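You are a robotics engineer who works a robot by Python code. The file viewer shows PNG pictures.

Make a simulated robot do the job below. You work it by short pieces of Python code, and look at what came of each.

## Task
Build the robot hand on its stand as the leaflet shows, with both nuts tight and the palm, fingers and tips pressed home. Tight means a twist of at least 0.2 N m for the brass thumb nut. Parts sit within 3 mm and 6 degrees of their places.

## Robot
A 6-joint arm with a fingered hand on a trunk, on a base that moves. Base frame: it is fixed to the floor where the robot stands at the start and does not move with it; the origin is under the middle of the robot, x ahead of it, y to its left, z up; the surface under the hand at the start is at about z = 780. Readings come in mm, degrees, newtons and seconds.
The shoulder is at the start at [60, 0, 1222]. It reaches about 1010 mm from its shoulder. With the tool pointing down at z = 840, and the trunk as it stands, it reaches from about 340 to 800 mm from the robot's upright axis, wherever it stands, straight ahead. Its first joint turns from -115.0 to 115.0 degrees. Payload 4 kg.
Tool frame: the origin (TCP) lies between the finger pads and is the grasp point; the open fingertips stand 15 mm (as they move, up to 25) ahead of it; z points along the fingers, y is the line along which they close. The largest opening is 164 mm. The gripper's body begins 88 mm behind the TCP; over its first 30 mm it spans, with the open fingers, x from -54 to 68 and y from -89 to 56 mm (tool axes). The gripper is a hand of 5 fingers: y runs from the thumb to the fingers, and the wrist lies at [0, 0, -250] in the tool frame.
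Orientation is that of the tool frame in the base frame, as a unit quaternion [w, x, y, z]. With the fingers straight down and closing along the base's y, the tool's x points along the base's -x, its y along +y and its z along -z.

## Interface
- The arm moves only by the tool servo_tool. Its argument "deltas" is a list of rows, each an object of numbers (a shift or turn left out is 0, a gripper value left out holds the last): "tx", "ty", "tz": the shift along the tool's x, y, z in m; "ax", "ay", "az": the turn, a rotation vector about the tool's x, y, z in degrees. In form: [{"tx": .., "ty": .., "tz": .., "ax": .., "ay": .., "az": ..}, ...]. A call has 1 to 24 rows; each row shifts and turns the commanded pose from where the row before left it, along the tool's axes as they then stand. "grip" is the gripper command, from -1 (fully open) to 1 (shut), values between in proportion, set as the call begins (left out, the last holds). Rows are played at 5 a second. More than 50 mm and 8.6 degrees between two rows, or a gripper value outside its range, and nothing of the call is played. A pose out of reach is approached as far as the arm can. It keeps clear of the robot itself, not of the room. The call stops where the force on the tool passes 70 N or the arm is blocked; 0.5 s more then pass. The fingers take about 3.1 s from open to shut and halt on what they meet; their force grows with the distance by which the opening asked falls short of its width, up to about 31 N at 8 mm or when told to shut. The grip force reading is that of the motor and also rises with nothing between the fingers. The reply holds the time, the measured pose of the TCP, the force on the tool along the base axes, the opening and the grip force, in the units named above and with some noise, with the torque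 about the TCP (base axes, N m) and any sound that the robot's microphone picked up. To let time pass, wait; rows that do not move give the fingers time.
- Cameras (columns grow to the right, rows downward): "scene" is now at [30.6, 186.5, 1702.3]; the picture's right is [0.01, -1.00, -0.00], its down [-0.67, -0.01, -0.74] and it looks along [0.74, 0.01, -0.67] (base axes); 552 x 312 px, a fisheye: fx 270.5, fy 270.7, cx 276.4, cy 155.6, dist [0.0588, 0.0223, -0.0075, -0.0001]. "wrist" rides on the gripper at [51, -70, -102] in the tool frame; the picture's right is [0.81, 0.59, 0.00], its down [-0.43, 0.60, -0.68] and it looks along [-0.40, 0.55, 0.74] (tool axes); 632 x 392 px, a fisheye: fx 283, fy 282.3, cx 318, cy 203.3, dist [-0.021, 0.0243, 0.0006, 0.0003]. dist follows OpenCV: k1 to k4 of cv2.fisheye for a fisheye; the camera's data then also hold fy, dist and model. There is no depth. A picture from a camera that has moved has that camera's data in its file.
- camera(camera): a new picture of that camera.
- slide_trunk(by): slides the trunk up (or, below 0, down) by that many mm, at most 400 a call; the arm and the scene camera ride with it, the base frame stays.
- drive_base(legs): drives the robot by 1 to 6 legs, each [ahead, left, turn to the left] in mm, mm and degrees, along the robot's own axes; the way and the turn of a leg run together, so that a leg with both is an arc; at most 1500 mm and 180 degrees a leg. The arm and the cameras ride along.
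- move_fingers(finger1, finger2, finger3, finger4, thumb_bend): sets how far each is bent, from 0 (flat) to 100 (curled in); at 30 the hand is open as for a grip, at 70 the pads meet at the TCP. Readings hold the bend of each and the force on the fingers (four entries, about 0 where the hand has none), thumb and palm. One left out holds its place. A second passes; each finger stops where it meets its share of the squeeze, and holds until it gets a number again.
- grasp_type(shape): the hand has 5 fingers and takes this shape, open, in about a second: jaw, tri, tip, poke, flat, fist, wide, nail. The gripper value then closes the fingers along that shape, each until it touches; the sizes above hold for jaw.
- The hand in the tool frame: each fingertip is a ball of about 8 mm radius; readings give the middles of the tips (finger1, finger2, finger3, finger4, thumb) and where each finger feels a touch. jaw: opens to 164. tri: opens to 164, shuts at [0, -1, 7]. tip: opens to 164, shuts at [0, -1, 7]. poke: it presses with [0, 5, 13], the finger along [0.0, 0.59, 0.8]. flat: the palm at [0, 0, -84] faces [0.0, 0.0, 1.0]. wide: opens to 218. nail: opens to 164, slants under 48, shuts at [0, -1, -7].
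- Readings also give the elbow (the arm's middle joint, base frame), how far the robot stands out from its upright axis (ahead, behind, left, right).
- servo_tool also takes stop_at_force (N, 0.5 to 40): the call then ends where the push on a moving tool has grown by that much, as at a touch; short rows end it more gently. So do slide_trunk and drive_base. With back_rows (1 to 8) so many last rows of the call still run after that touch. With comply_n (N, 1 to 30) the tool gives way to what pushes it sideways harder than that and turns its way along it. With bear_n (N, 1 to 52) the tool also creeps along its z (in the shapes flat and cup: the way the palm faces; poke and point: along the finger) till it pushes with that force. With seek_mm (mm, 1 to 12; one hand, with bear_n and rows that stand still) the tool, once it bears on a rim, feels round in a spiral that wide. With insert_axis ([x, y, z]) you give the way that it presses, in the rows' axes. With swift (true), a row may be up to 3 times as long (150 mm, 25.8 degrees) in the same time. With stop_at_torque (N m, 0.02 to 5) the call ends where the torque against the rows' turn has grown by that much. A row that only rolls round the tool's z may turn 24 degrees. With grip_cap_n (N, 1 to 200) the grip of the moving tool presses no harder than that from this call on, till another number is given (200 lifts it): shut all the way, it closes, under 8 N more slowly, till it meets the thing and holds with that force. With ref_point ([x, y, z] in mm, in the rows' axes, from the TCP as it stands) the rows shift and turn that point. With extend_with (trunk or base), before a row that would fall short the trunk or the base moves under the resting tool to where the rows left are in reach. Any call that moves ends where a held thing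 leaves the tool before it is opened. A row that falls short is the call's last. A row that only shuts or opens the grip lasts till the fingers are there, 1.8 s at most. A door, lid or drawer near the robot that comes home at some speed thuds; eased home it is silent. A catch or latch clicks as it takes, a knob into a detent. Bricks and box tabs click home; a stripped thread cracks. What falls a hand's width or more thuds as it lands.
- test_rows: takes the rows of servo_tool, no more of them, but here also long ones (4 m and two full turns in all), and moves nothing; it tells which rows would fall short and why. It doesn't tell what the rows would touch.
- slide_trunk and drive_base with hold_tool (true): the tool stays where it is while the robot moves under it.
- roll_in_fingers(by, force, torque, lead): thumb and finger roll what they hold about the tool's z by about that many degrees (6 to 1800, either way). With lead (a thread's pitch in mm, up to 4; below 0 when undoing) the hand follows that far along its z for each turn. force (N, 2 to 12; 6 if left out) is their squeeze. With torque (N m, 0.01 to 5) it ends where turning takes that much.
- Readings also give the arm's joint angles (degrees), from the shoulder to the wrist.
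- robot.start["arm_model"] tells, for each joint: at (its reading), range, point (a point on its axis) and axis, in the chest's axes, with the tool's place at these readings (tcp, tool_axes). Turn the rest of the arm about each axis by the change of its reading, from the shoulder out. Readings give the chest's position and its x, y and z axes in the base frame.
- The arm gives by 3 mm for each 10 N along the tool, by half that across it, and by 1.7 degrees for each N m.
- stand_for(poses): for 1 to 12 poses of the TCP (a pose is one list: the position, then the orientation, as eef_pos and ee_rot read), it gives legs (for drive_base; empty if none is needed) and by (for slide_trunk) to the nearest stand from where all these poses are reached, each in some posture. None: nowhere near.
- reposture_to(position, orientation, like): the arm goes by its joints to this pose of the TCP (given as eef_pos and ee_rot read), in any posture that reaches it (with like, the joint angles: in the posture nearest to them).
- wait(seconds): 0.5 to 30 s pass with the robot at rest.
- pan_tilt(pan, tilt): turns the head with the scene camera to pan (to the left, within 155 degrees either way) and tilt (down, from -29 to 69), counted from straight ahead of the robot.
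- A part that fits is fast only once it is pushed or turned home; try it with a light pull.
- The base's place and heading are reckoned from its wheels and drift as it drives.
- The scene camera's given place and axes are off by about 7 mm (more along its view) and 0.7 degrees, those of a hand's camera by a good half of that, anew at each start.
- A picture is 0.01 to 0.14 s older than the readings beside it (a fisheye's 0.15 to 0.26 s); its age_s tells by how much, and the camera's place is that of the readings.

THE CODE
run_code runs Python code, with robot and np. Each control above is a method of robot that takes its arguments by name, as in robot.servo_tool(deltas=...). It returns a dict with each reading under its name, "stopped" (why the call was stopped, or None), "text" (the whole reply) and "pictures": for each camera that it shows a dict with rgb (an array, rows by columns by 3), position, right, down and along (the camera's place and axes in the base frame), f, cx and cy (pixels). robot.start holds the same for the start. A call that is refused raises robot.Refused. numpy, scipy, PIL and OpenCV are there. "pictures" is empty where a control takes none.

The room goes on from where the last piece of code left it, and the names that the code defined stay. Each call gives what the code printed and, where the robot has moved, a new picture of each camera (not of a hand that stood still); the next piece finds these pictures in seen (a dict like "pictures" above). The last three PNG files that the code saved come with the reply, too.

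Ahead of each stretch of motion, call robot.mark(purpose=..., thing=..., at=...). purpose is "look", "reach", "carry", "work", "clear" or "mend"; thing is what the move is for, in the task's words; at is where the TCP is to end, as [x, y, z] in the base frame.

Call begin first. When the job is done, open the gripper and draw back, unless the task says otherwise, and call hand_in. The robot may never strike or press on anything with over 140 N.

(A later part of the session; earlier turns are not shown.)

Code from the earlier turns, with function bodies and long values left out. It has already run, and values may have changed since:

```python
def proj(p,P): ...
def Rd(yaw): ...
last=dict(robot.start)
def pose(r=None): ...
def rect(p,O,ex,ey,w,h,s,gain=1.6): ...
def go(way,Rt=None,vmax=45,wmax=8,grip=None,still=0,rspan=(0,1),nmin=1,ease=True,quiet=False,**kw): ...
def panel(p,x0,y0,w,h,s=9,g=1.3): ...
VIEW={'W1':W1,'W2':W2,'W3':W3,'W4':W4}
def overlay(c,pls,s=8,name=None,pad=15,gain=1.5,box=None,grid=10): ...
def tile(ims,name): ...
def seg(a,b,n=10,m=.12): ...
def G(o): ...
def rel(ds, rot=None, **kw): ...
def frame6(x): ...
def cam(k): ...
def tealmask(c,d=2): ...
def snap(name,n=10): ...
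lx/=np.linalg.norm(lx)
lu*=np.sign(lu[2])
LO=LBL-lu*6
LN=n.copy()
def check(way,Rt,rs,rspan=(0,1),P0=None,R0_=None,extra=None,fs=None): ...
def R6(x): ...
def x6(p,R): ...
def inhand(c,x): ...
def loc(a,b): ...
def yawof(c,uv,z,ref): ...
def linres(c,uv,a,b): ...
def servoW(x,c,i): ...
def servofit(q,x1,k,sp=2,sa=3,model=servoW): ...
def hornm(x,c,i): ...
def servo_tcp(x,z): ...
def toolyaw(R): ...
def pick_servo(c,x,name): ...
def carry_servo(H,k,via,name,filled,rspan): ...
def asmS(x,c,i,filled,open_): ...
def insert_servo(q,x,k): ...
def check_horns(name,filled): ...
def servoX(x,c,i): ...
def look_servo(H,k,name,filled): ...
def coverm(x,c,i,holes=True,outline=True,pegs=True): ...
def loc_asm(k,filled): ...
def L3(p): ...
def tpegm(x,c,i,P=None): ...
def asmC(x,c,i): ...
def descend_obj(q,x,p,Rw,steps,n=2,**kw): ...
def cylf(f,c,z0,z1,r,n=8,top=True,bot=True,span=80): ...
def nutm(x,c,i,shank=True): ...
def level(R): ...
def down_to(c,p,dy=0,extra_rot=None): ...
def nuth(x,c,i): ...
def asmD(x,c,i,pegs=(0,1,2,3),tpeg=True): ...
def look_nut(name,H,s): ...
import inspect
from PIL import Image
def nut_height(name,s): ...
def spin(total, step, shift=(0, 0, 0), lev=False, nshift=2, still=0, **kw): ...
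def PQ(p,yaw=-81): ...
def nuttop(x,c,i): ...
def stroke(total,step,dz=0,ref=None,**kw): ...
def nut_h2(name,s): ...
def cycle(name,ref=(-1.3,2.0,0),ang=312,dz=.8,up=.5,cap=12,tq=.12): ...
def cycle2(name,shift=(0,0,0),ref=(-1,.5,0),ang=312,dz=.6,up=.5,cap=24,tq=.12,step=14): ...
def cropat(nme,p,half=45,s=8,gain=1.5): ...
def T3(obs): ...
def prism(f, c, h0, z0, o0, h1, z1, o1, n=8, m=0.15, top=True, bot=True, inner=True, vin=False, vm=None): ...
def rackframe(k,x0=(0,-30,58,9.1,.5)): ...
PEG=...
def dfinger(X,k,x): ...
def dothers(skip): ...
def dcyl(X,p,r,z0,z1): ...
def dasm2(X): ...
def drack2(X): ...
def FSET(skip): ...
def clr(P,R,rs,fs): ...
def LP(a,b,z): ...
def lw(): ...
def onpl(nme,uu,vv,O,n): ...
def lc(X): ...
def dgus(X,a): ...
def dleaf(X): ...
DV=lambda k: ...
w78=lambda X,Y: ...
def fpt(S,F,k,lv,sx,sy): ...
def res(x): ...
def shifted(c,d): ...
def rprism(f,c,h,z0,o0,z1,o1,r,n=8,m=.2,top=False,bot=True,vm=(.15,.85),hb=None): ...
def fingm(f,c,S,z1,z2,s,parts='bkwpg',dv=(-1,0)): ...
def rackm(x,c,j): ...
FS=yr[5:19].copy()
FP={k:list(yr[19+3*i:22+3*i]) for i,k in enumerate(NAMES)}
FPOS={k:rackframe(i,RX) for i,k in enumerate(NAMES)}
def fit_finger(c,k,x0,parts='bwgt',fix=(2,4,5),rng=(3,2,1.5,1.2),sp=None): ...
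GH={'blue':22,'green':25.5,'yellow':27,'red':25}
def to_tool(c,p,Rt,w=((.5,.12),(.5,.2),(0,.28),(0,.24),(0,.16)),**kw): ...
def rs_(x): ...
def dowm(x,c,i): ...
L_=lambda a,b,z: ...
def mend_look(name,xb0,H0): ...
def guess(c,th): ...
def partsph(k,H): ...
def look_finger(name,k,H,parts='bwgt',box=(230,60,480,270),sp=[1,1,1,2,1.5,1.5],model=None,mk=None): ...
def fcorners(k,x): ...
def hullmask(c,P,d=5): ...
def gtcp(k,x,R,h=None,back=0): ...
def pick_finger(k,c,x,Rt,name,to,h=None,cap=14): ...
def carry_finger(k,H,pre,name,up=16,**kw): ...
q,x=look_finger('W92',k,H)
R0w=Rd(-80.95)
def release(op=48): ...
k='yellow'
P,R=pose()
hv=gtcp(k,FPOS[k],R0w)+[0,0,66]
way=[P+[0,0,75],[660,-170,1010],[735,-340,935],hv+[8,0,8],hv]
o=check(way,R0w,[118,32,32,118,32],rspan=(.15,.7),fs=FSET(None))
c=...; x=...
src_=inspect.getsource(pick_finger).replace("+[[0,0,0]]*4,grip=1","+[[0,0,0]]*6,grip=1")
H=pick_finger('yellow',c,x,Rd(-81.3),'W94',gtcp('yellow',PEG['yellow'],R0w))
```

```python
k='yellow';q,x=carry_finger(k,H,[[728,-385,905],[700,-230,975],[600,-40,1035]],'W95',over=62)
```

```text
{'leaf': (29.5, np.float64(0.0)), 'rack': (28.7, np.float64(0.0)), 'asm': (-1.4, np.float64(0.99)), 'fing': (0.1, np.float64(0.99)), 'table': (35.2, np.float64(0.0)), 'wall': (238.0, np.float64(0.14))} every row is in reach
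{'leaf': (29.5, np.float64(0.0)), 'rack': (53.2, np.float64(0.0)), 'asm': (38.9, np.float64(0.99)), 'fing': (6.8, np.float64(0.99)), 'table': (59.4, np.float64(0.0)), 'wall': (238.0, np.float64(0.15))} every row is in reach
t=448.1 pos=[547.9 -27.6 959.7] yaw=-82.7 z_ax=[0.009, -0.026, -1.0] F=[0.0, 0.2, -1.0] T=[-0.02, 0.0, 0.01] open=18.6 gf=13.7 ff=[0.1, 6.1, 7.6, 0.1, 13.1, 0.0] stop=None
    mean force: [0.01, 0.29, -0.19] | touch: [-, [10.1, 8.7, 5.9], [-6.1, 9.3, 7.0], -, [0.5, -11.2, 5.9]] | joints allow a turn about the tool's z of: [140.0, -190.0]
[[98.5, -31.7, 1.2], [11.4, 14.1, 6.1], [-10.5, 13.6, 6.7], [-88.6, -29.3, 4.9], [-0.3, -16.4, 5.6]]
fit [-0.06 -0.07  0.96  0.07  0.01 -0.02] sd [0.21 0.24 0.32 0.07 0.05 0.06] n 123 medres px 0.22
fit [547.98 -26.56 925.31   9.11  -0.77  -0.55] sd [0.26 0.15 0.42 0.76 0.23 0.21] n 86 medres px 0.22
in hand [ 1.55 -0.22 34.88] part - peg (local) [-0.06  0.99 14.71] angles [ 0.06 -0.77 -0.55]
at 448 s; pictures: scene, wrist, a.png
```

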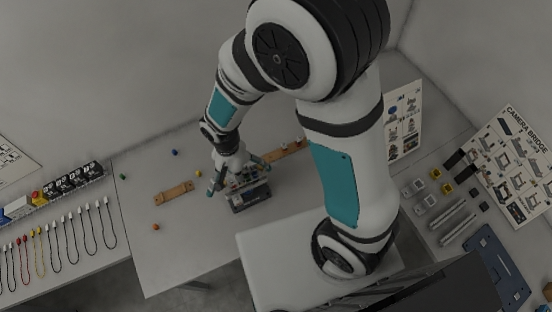

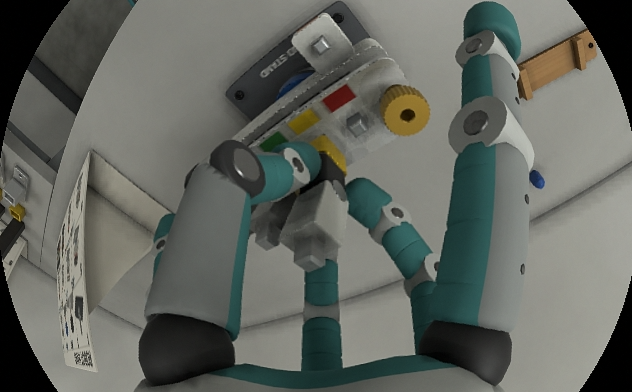

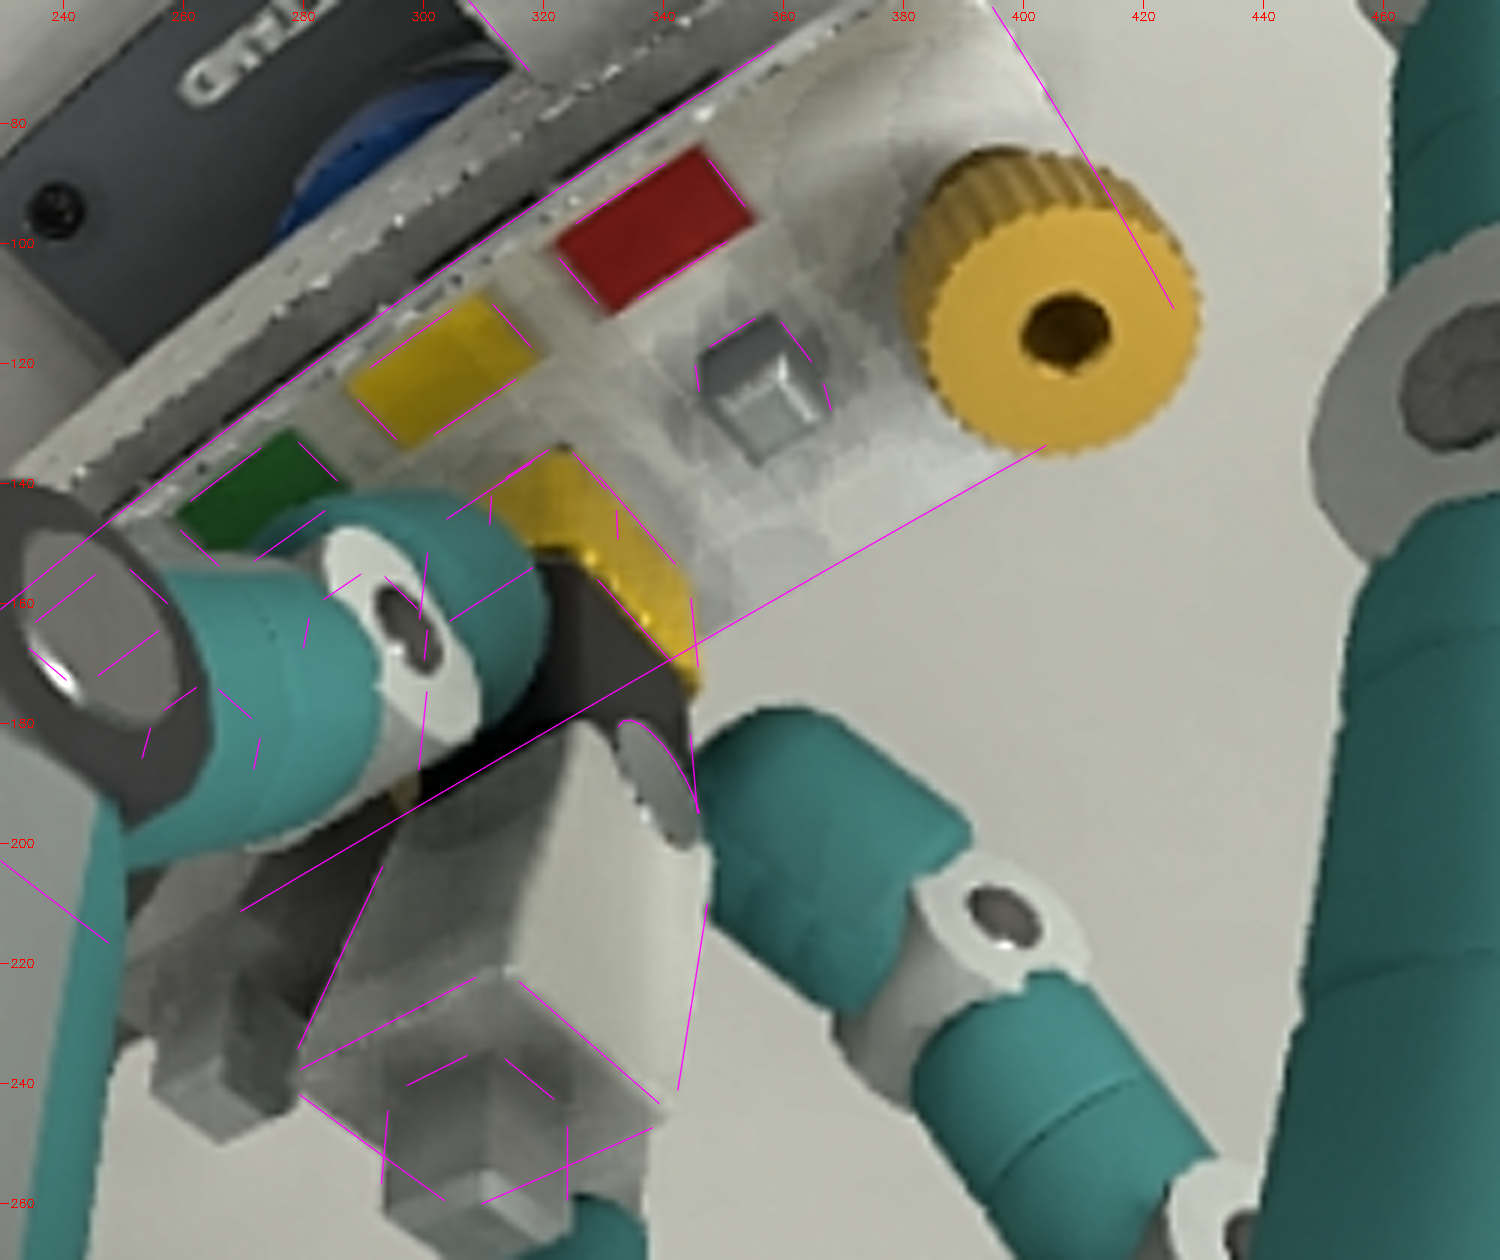

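```python
H=descend_obj(q,x,PEG[k][:3]+[0,0,12.5],R6(PEG[k]),[2]*8,n=2,stop_at_force=6);print(last['fingertips'])
q,x=look_finger('W96',k,H)
```

```text
t=450.9 pos=[548.5 -30.3 944.4] yaw=-82.7 z_ax=[0.002, -0.015, -1.0] F=[2.9, -1.0, 1.0] T=[-0.05, 0.0, 0.05] open=18.6 gf=14.1 ff=[0.0, 7.1, 10.0, 0.0, 12.6, 0.0] stop=stopped in row 10: the force on the tool changed by as much as was asked; the commanded pose now lies on the row's line, as far along as the tool got
    touch: [-, [10.3, 9.3, 6.7], [-6.9, 10.2, 6.4], -, [0.0, -10.7, 6.3]] | joints allow a turn about the tool's z of: [150.0, -190.0] | heard: snap | stopped in row 10: the force on the tool changed by as much as was asked; the commanded pose now lies on the row's line, as far along as the tool got
went 15.3
[[98.5, -31.7, 1.2], [11.4, 14.1, 6.1], [-10.2, 13.5, 6.7], [-88.6, -29.3, 4.9], [-0.3, -16.4, 5.6]]
fit [ 0.    1.17  0.49  0.    0.   -0.02] sd [0.19 0.16 0.36 0.04 0.04 0.07] n 106 medres px 0.23
fit [548.67 -27.33 910.19  10.99  -0.09  -0.15] sd [0.24 0.14 0.39 0.74 0.21 0.19] n 80 medres px 0.17
in hand [ 1.59 -0.23 34.62] part - peg (local) [ 0.5   0.12 -0.41] angles [ 1.94 -0.09 -0.15]
at 451 s; pictures: scene, wrist, a.png
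```

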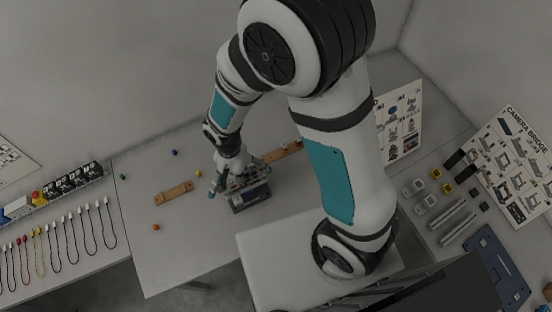

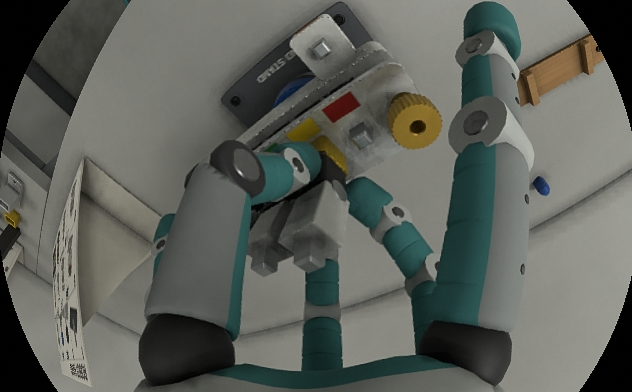

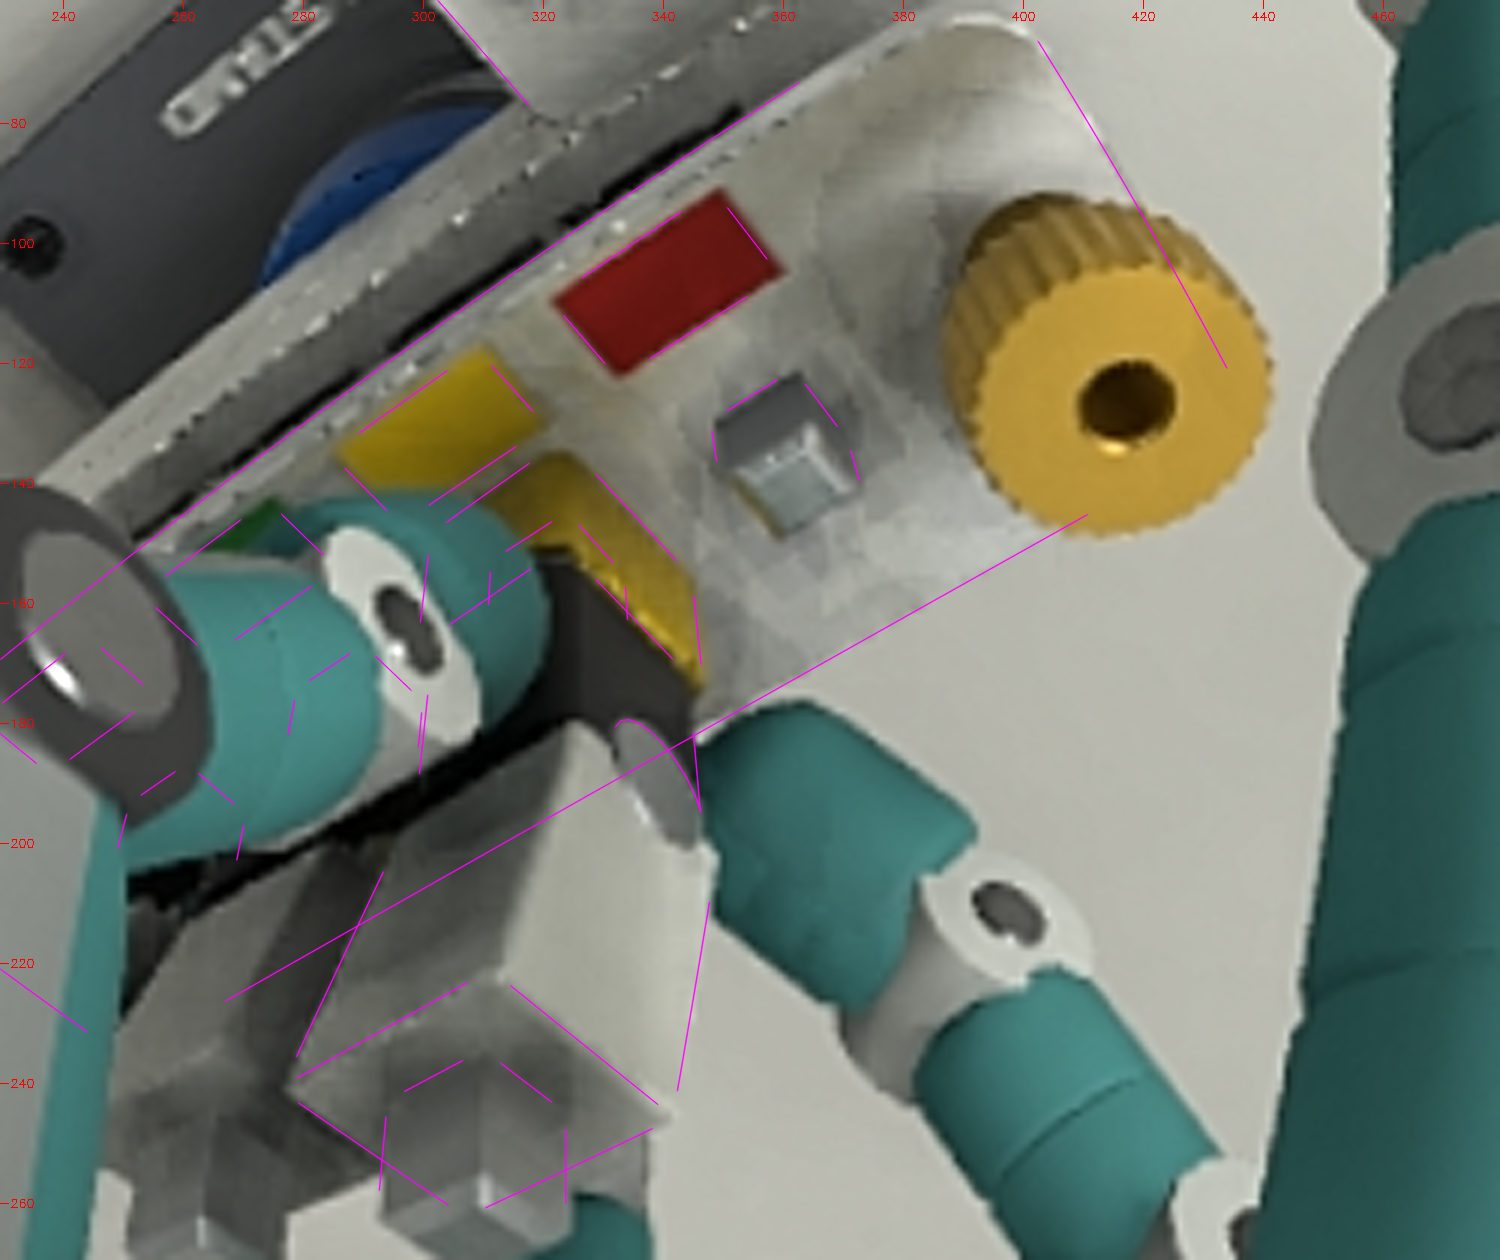

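```python
FPOS['yellow']=PEG['yellow'].copy()
robot.mark(purpose='clear',thing='yellow finger',at=[547,-30,1015])
r=release();k='red'
P,R=pose();hv=gtcp(k,FPOS[k],R0w)+[.5,-1.5,60]
way=[P+[0,0,85],[650,-140,1020],[685,-270,930],hv]
o=check(way,R0w,[118,32,32,118,32],rspan=(.15,.7),fs=FSET(None))
robot.mark(purpose='reach',thing='red finger',at=[float(v) for v in gtcp(k,FPOS[k],R0w)])
if min(v[0] for v in o.values())>2:
    r=go(way,R0w,rspan=(.15,.7),still=2,vmax=40)
    c=snap('W97');c['mask']=tealmask(c)
    x=fit_finger(c,k,FPOS[k]+[.5,-1.5,0,0,0,0],'bwgt',fix=(4,5),rng=(6,4,3,2,1.5,1.2),sp=[3,3,2,2,1,1]);print(x-FPOS[k],inhand(c,x)[0])
    xo=fit_finger(c,'orange',FPOS['orange']+x-FPOS[k],'bgt',fix=(4,5),rng=(3,2,1.5,1.2),sp=[3,3,2,2,1,1])
    overlay(c,fingm(frame6(x),c,FS,*FP[k],parts='bkwpgt')+fingm(frame6(xo),c,FS,*FP['orange'],parts='bkwpgt',dv=(0,1)),6,'a.png',pad=20,grid=20,gain=1.8)
```

```text
t=452.9 pos=[547.9 -29.8 944.1] yaw=-82.7 z_ax=[0.002, -0.013, -1.0] F=[0.3, 0.9, 1.0] T=[0.02, -0.01, -0.03] open=48.8 gf=0.1 ff=[0.0, 0.0, 0.0, 0.0, 0.1, 0.0] stop=None
    joints allow a turn about the tool's z of: [150.0, -190.0]
{'leaf': (45.9, np.float64(0.98)), 'rack': (76.2, np.float64(0.98)), 'asm': (51.7, np.float64(0.09)), 'fing': (6.7, np.float64(0.0)), 'table': (82.3, np.float64(0.98)), 'wall': (258.3, np.float64(0.85))} every row is in reach
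t=456.2 pos=[ 679.5 -284.1  876.2] yaw=-80.7 z_ax=[-0.003, -0.0, -1.0] F=[0.0, 0.6, 0.7] T=[-0.02, -0.04, 0.0] open=48.7 gf=0.1 ff=[0.0, 0.0, 0.0, 0.0, 0.0, 0.0] stop=None
    mean force: [0.18, -0.64, -0.6] | joints allow a turn about the tool's z of: [190.0, -150.0]
fit [ 679.96 -283.42  786.37    8.29    0.      0.  ] sd [0.34 0.18 0.74 0.83] n 84 medres px 0.17
[-0.25 -1.37  0.04 -0.76  0.    0.  ] [ 0.02  1.01 89.64]
fit [ 672.76 -224.73  785.45    8.41    0.      0.  ] sd [1.03 0.45 2.21 1.2 ] n 44 medres px 0.44
at 456 s; pictures: scene, wrist, a.png
```

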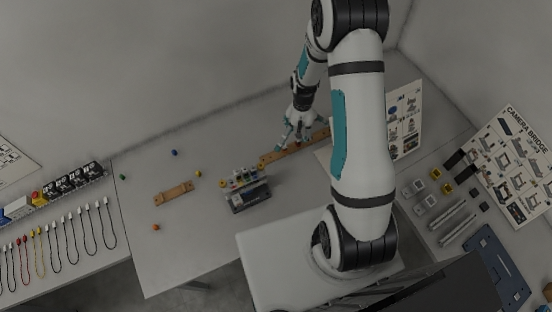

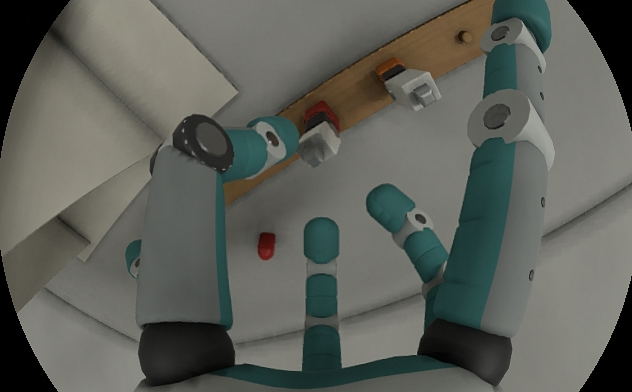

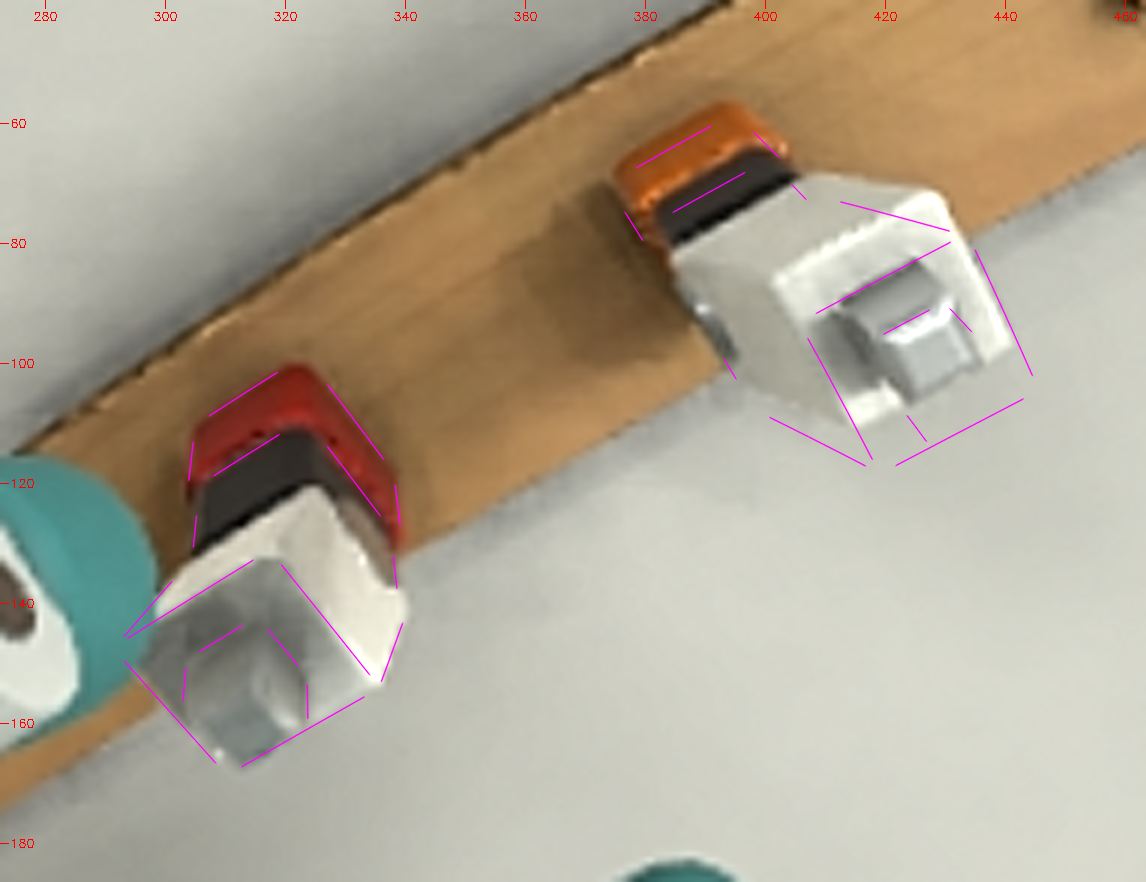

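```python
H=pick_finger('red',c,x,Rd(-81.2),'W98',gtcp('red',PEG['red'],R0w))
```

```text
t=457.8 pos=[ 681.2 -283.8  817.5] yaw=-81.2 z_ax=[0.007, 0.005, -1.0] F=[-0.6, 0.1, -0.1] T=[0.0, 0.01, 0.02] open=48.7 gf=0.1 ff=[0.0, 0.0, 0.0, 0.1, 0.1, 0.0] stop=None
    joints allow a turn about the tool's z of: [190.0, -150.0]
fit [ 681.48 -283.41  785.95    7.74    0.      0.  ] sd [0.31 0.15 0.41 0.65] n 90 medres px 0.28
left to go [ 0.18  0.   -0.14]
t=460.7 pos=[ 681.1 -283.7  817.7] yaw=-81.2 z_ax=[0.007, 0.005, -1.0] F=[0.3, -0.4, 0.0] T=[0.0, 0.02, 0.0] open=17.4 gf=9.7 ff=[0.0, 6.7, 4.7, 0.0, 10.0, 0.0] stop=None
    mean force: [-0.13, 0.32, 0.21] | touch: [-, [7.8, 10.0, 6.3], [-9.1, 9.9, 5.7], -, [-0.1, -9.6, 6.7]] | joints allow a turn about the tool's z of: [190.0, -150.0]
t=462.2 pos=[ 680.7 -284.   846. ] yaw=-81.2 z_ax=[0.007, 0.005, -1.0] F=[-0.4, -0.5, -1.0] T=[0.0, 0.02, 0.02] open=17.4 gf=10.2 ff=[0.1, 6.5, 4.8, 0.1, 9.9, 0.1] stop=None
    touch: [-, [8.1, 9.8, 5.9], [-7.8, 9.9, 6.1], -, [-0.2, -10.0, 6.9]] | joints allow a turn about the tool's z of: [190.0, -150.0]
[[88.9, -28.5, 4.7], [10.3, 14.1, 6.6], [-10.9, 15.1, 6.4], [-89.6, -29.0, 5.5], [-0.2, -16.1, 7.2]]
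fit [ 683.16 -285.45  813.56    8.57   -2.19   -1.32] sd [0.47 0.19 0.55 0.92 0.23 0.41] n 80 medres px 0.25
in hand [-2.    1.41 32.08]
at 462 s; pictures: scene, wrist, a.png
```

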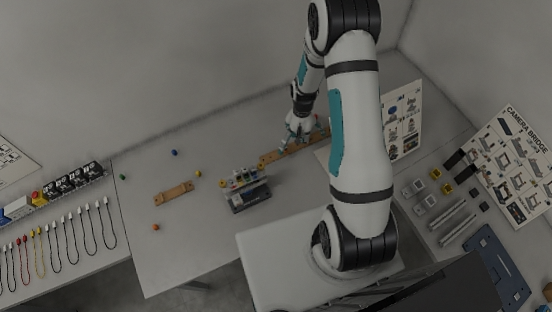

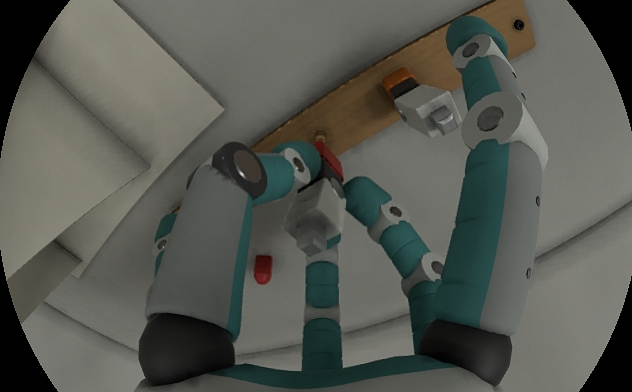

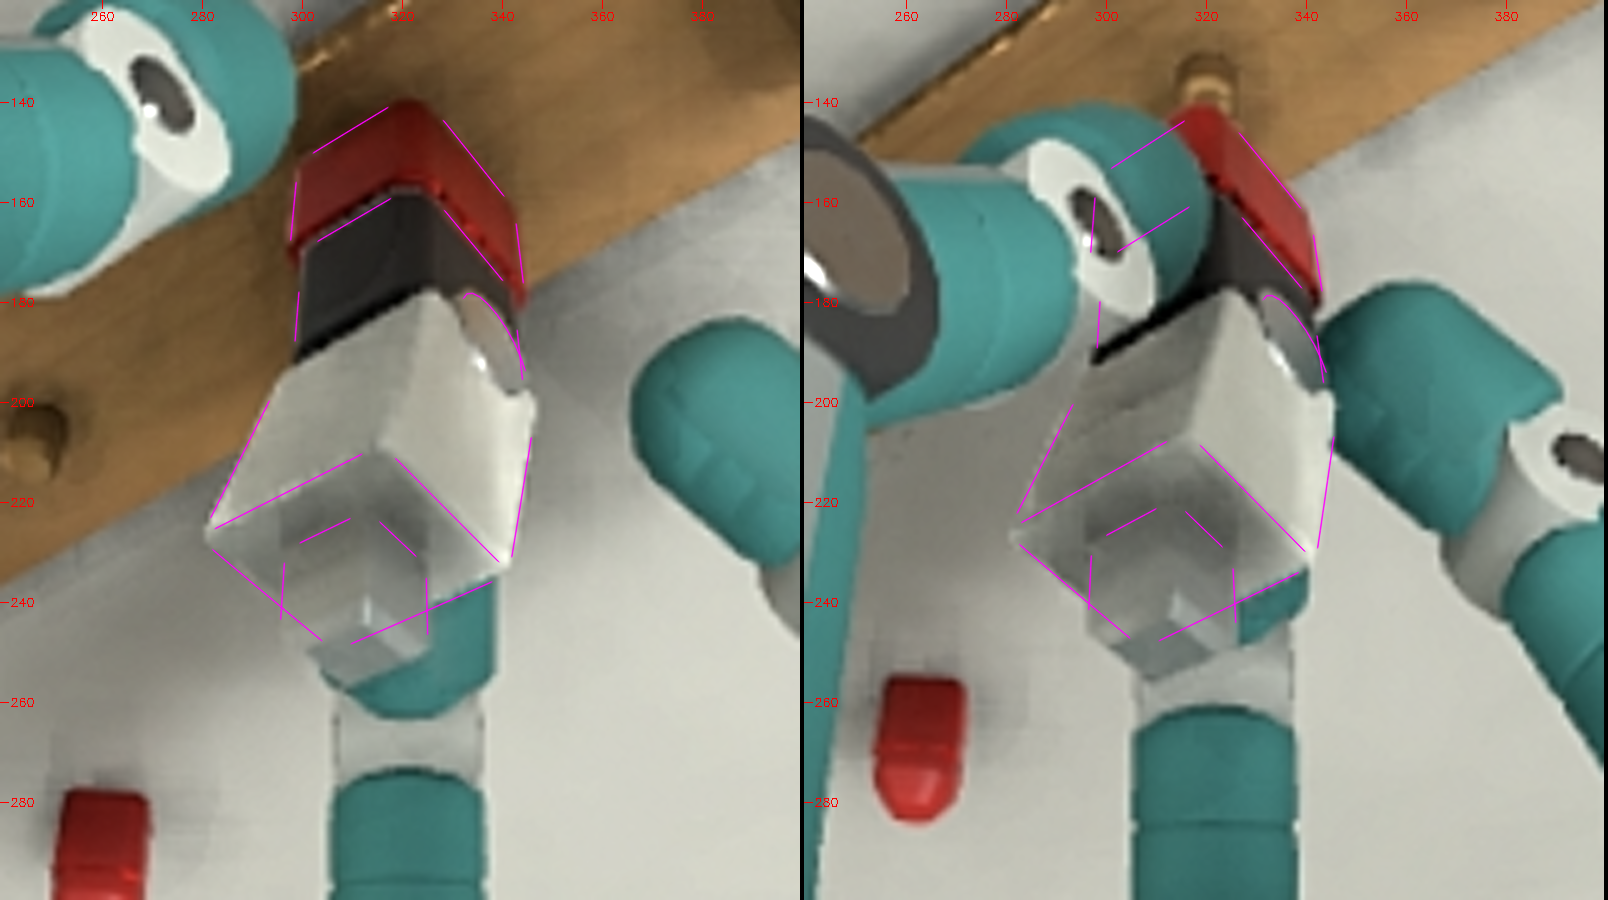

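```python
k='red';q,x=carry_finger(k,H,[[688,-282,925],[670,-150,1005],[595,-10,1042]],'W99',over=68)
```

```text
{'leaf': (49.8, np.float64(0.0)), 'rack': (29.8, np.float64(0.0)), 'asm': (-1.4, np.float64(0.98)), 'fing': (-1.2, np.float64(0.98)), 'table': (36.3, np.float64(0.0)), 'wall': (258.9, np.float64(0.35))} every row is in reach
{'leaf': (49.8, np.float64(0.0)), 'rack': (51.1, np.float64(0.0)), 'asm': (32.8, np.float64(0.98)), 'fing': (4.3, np.float64(0.98)), 'table': (56.9, np.float64(0.0)), 'wall': (258.9, np.float64(0.37))} every row is in reach
t=466.4 pos=[546.   -0.4 956.8] yaw=-80.8 z_ax=[-0.027, 0.039, -0.999] F=[-0.5, -0.3, -0.2] T=[-0.01, 0.0, -0.03] open=17.9 gf=13.9 ff=[0.0, 8.8, 6.6, 0.0, 14.2, 0.0] stop=None
    mean force: [-0.12, -0.02, -0.36] | touch: [-, [7.5, 10.3, 6.7], [-9.3, 10.2, 5.8], -, [0.0, -10.2, 5.5]] | joints allow a turn about the tool's z of: [150.0, -190.0]
[[88.9, -28.5, 4.7], [10.3, 14.1, 6.6], [-10.9, 15.1, 6.4], [-89.6, -29.0, 5.5], [-0.7, -15.6, 5.9]]
fit [ 0.04 -0.34  1.81  0.24 -0.   -0.02] sd [0.24 0.46 0.56 0.14 0.04 0.06] n 83 medres px 0.23
fit [545.86  -0.68 926.44   9.08   0.49   0.85] sd [0.4  0.14 0.5  0.7  0.23 0.29] n 81 medres px 0.22
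in hand [-1.22  0.47 31.68] part - peg (local) [ 1.9   1.87 15.84] angles [0.03 0.49 0.85]
at 466 s; pictures: scene, wrist, a.png
```

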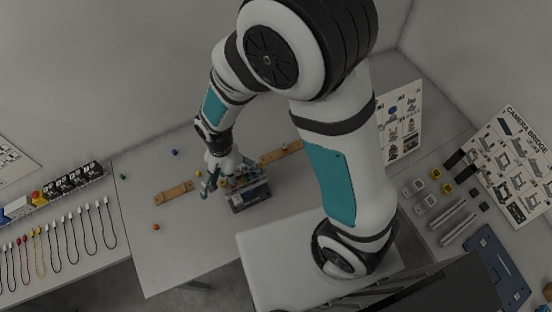

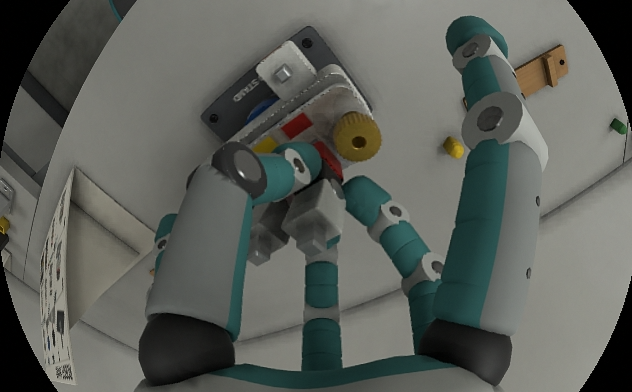

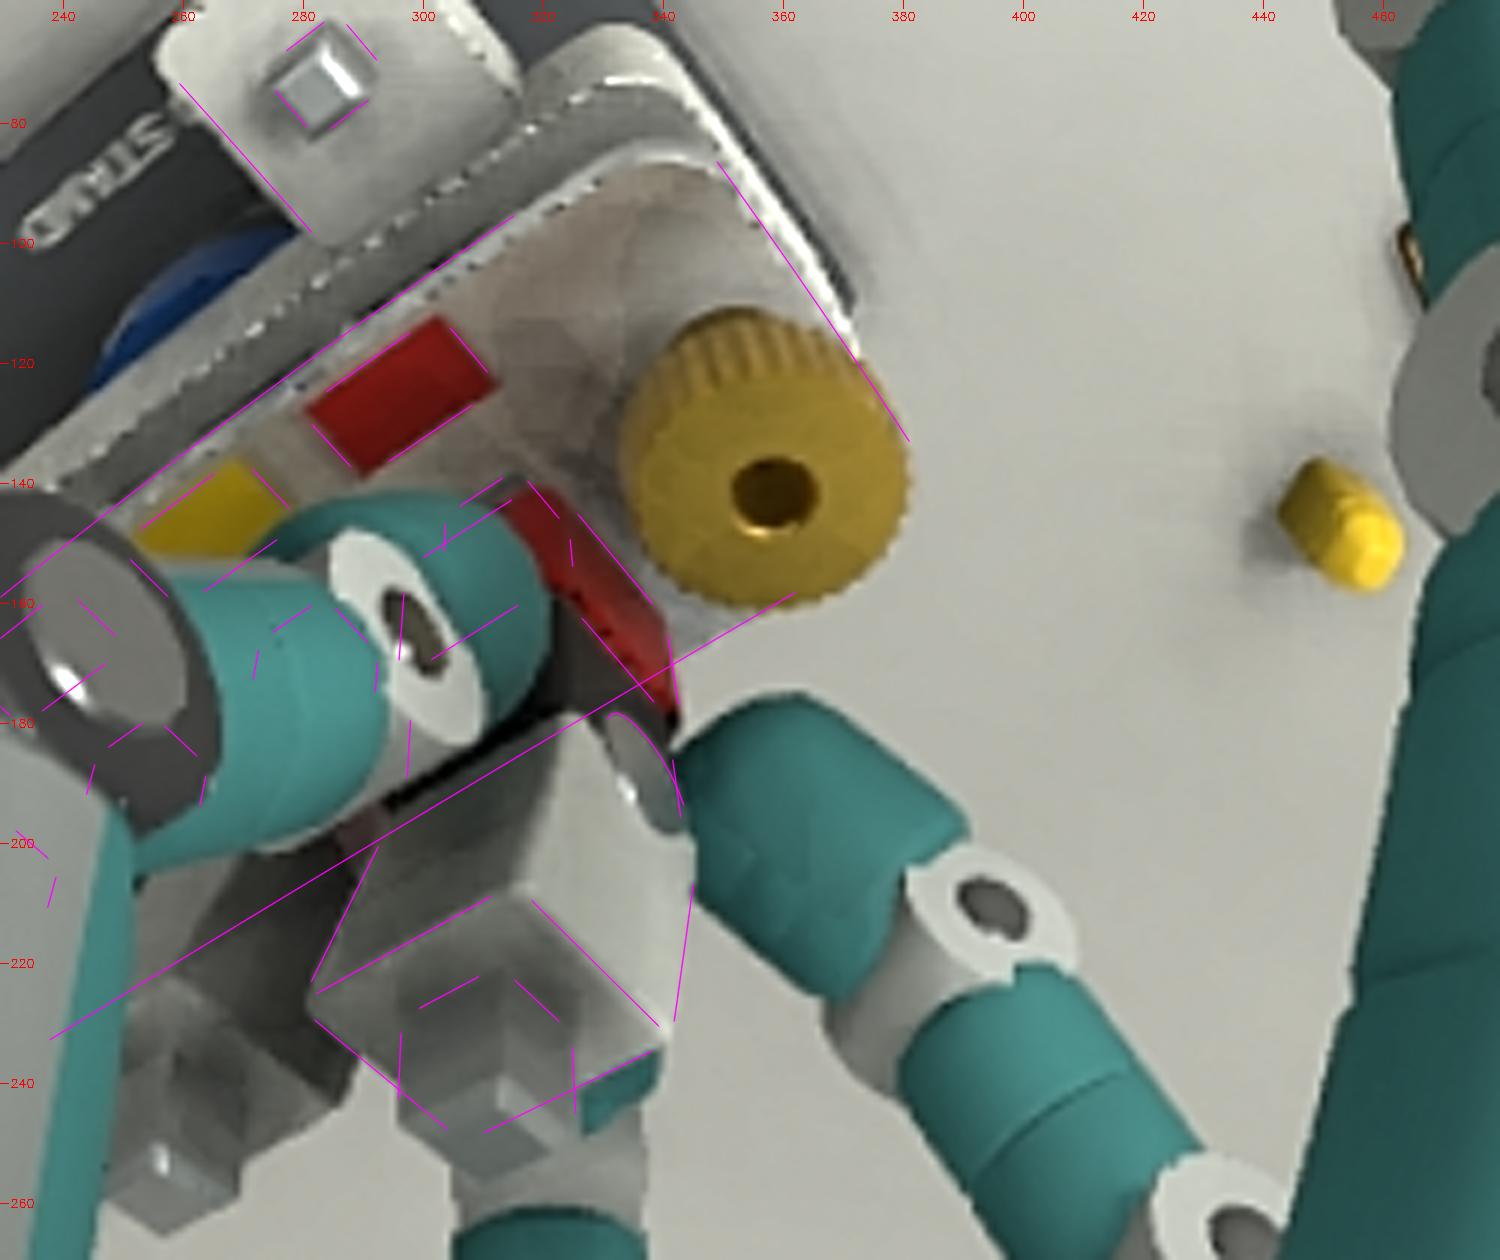

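```python
H=descend_obj(q,x,PEG[k][:3]+[0,0,13],R6(PEG[k]),[2]*8,n=2,stop_at_force=6);print(last['fingertips'])
q,x=look_finger('W100',k,H)
```

```text
t=469.2 pos=[544.8  -1.7 941.4] yaw=-80.8 z_ax=[-0.011, 0.033, -0.999] F=[2.5, 0.2, 1.3] T=[-0.01, -0.03, 0.02] open=18.3 gf=14.1 ff=[0.1, 9.6, 8.0, 0.0, 13.8, 0.0] stop=stopped in row 10: the force on the tool changed by as much as was asked; the commanded pose now lies on the row's line, as far along as the tool got
    touch: [-, [7.0, 9.2, 6.7], [-9.4, 9.5, 5.4], -, [0.0, -10.0, 5.9]] | joints allow a turn about the tool's z of: [150.0, -190.0] | heard: snap | stopped in row 10: the force on the tool changed by as much as was asked; the commanded pose now lies on the row's line, as far along as the tool got
went 15.4
[[88.9, -28.5, 4.7], [10.3, 14.1, 6.6], [-11.5, 14.6, 5.3], [-89.6, -29.0, 5.5], [-0.7, -15.6, 5.9]]
fit [-0.11 -1.34 -0.63  0.34  0.01 -0.01] sd [0.3  0.39 0.76 0.11 0.05 0.05] n 74 medres px 0.48
fit [544.41  -3.43 909.8   10.    -0.3    0.15] sd [0.56 0.17 0.59 1.08 0.28 0.42] n 73 medres px 0.21
in hand [-0.8  -0.26 30.63] part - peg (local) [ 0.03 -0.61 -0.8 ] angles [ 0.95 -0.3   0.15]
at 469 s; pictures: scene, wrist, a.png
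```

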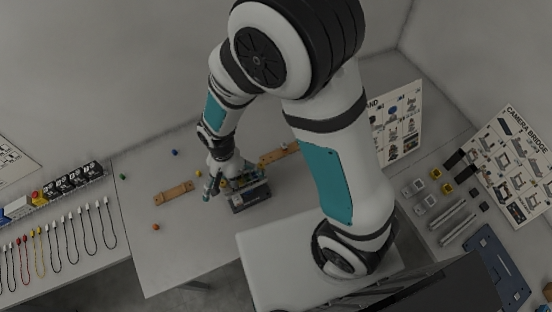

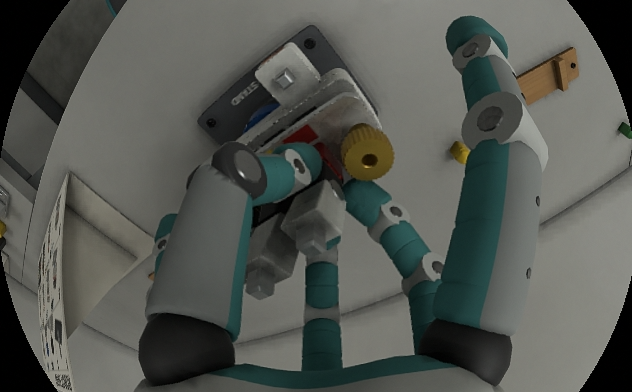

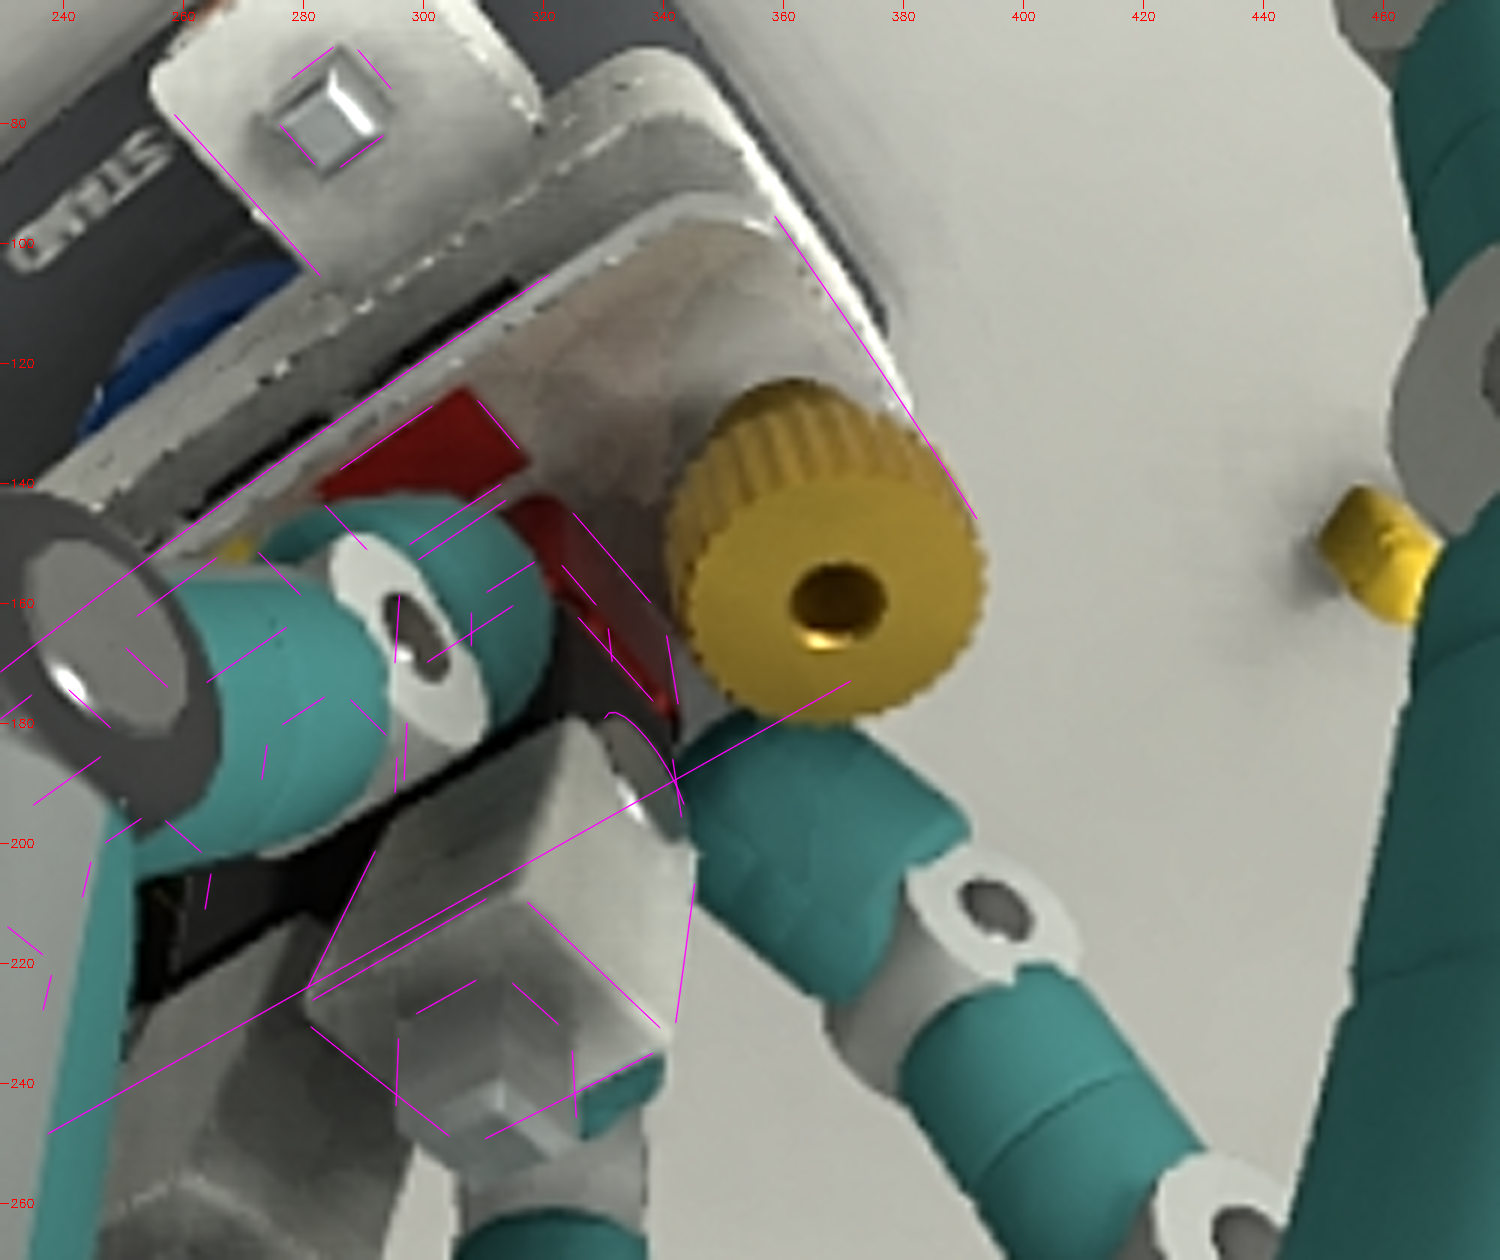

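```python
FPOS['red']=PEG['red'].copy()
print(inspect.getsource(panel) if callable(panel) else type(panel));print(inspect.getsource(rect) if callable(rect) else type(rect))
tile([cropat('W98a',FPOS['orange'][:3]+[0,0,35],60,6),cropat('W98b',FPOS['orange'][:3]+[0,0,35],50,7),cropat('W86',FPOS['orange'][:3]+[0,0,35],50,6)],'a.png')
import os;print(sorted(os.listdir('.'))[:200])
```

```text
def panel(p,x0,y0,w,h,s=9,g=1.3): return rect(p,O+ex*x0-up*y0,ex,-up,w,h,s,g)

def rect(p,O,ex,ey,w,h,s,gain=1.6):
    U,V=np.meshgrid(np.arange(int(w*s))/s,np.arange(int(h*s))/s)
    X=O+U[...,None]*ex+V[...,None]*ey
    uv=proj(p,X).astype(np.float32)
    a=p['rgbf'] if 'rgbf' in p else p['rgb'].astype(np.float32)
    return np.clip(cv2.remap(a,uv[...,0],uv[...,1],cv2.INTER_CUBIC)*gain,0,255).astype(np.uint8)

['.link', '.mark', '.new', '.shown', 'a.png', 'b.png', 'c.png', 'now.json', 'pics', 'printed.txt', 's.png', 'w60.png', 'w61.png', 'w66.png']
at 469 s; pictures: none, as the robot has not moved
```

```python
best=[]
for nme in VIEW:
    try: c=cam(nme)
    except Exception: continue
    p=LO+lx*210+lu*80;uv=proj(c,p);d=c['position']-p
    if d@LN>40 and 0<uv[0]<632 and 0<uv[1]<392: best.append((round(float(np.linalg.norm(d)**2/(d@LN))),nme))
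print(sorted(best)[:6])
ims=[rect(cam(n_),LO+lu*300,lx,-lu,420,300,4.2,1.5) for _,n_ in sorted(best)[:2]]
Image.fromarray(ims[0]).save('b.png');Image.fromarray(ims[1]).save('c.png')
tile([cropat('W98a',FPOS['orange'][:3]+[0,0,35],60,6),cropat('W98b',FPOS['orange'][:3]+[0,0,35],50,7),cropat('W86',FPOS['orange'][:3]+[0,0,35],50,6)],'a.png')
```

```text
[(285, 'W2'), (353, 'W3'), (4015, 'W4'), (4712, 'W77'), (4939, 'W69'), (5233, 'W91')]
at 469 s; pictures: b.png, c.png
```

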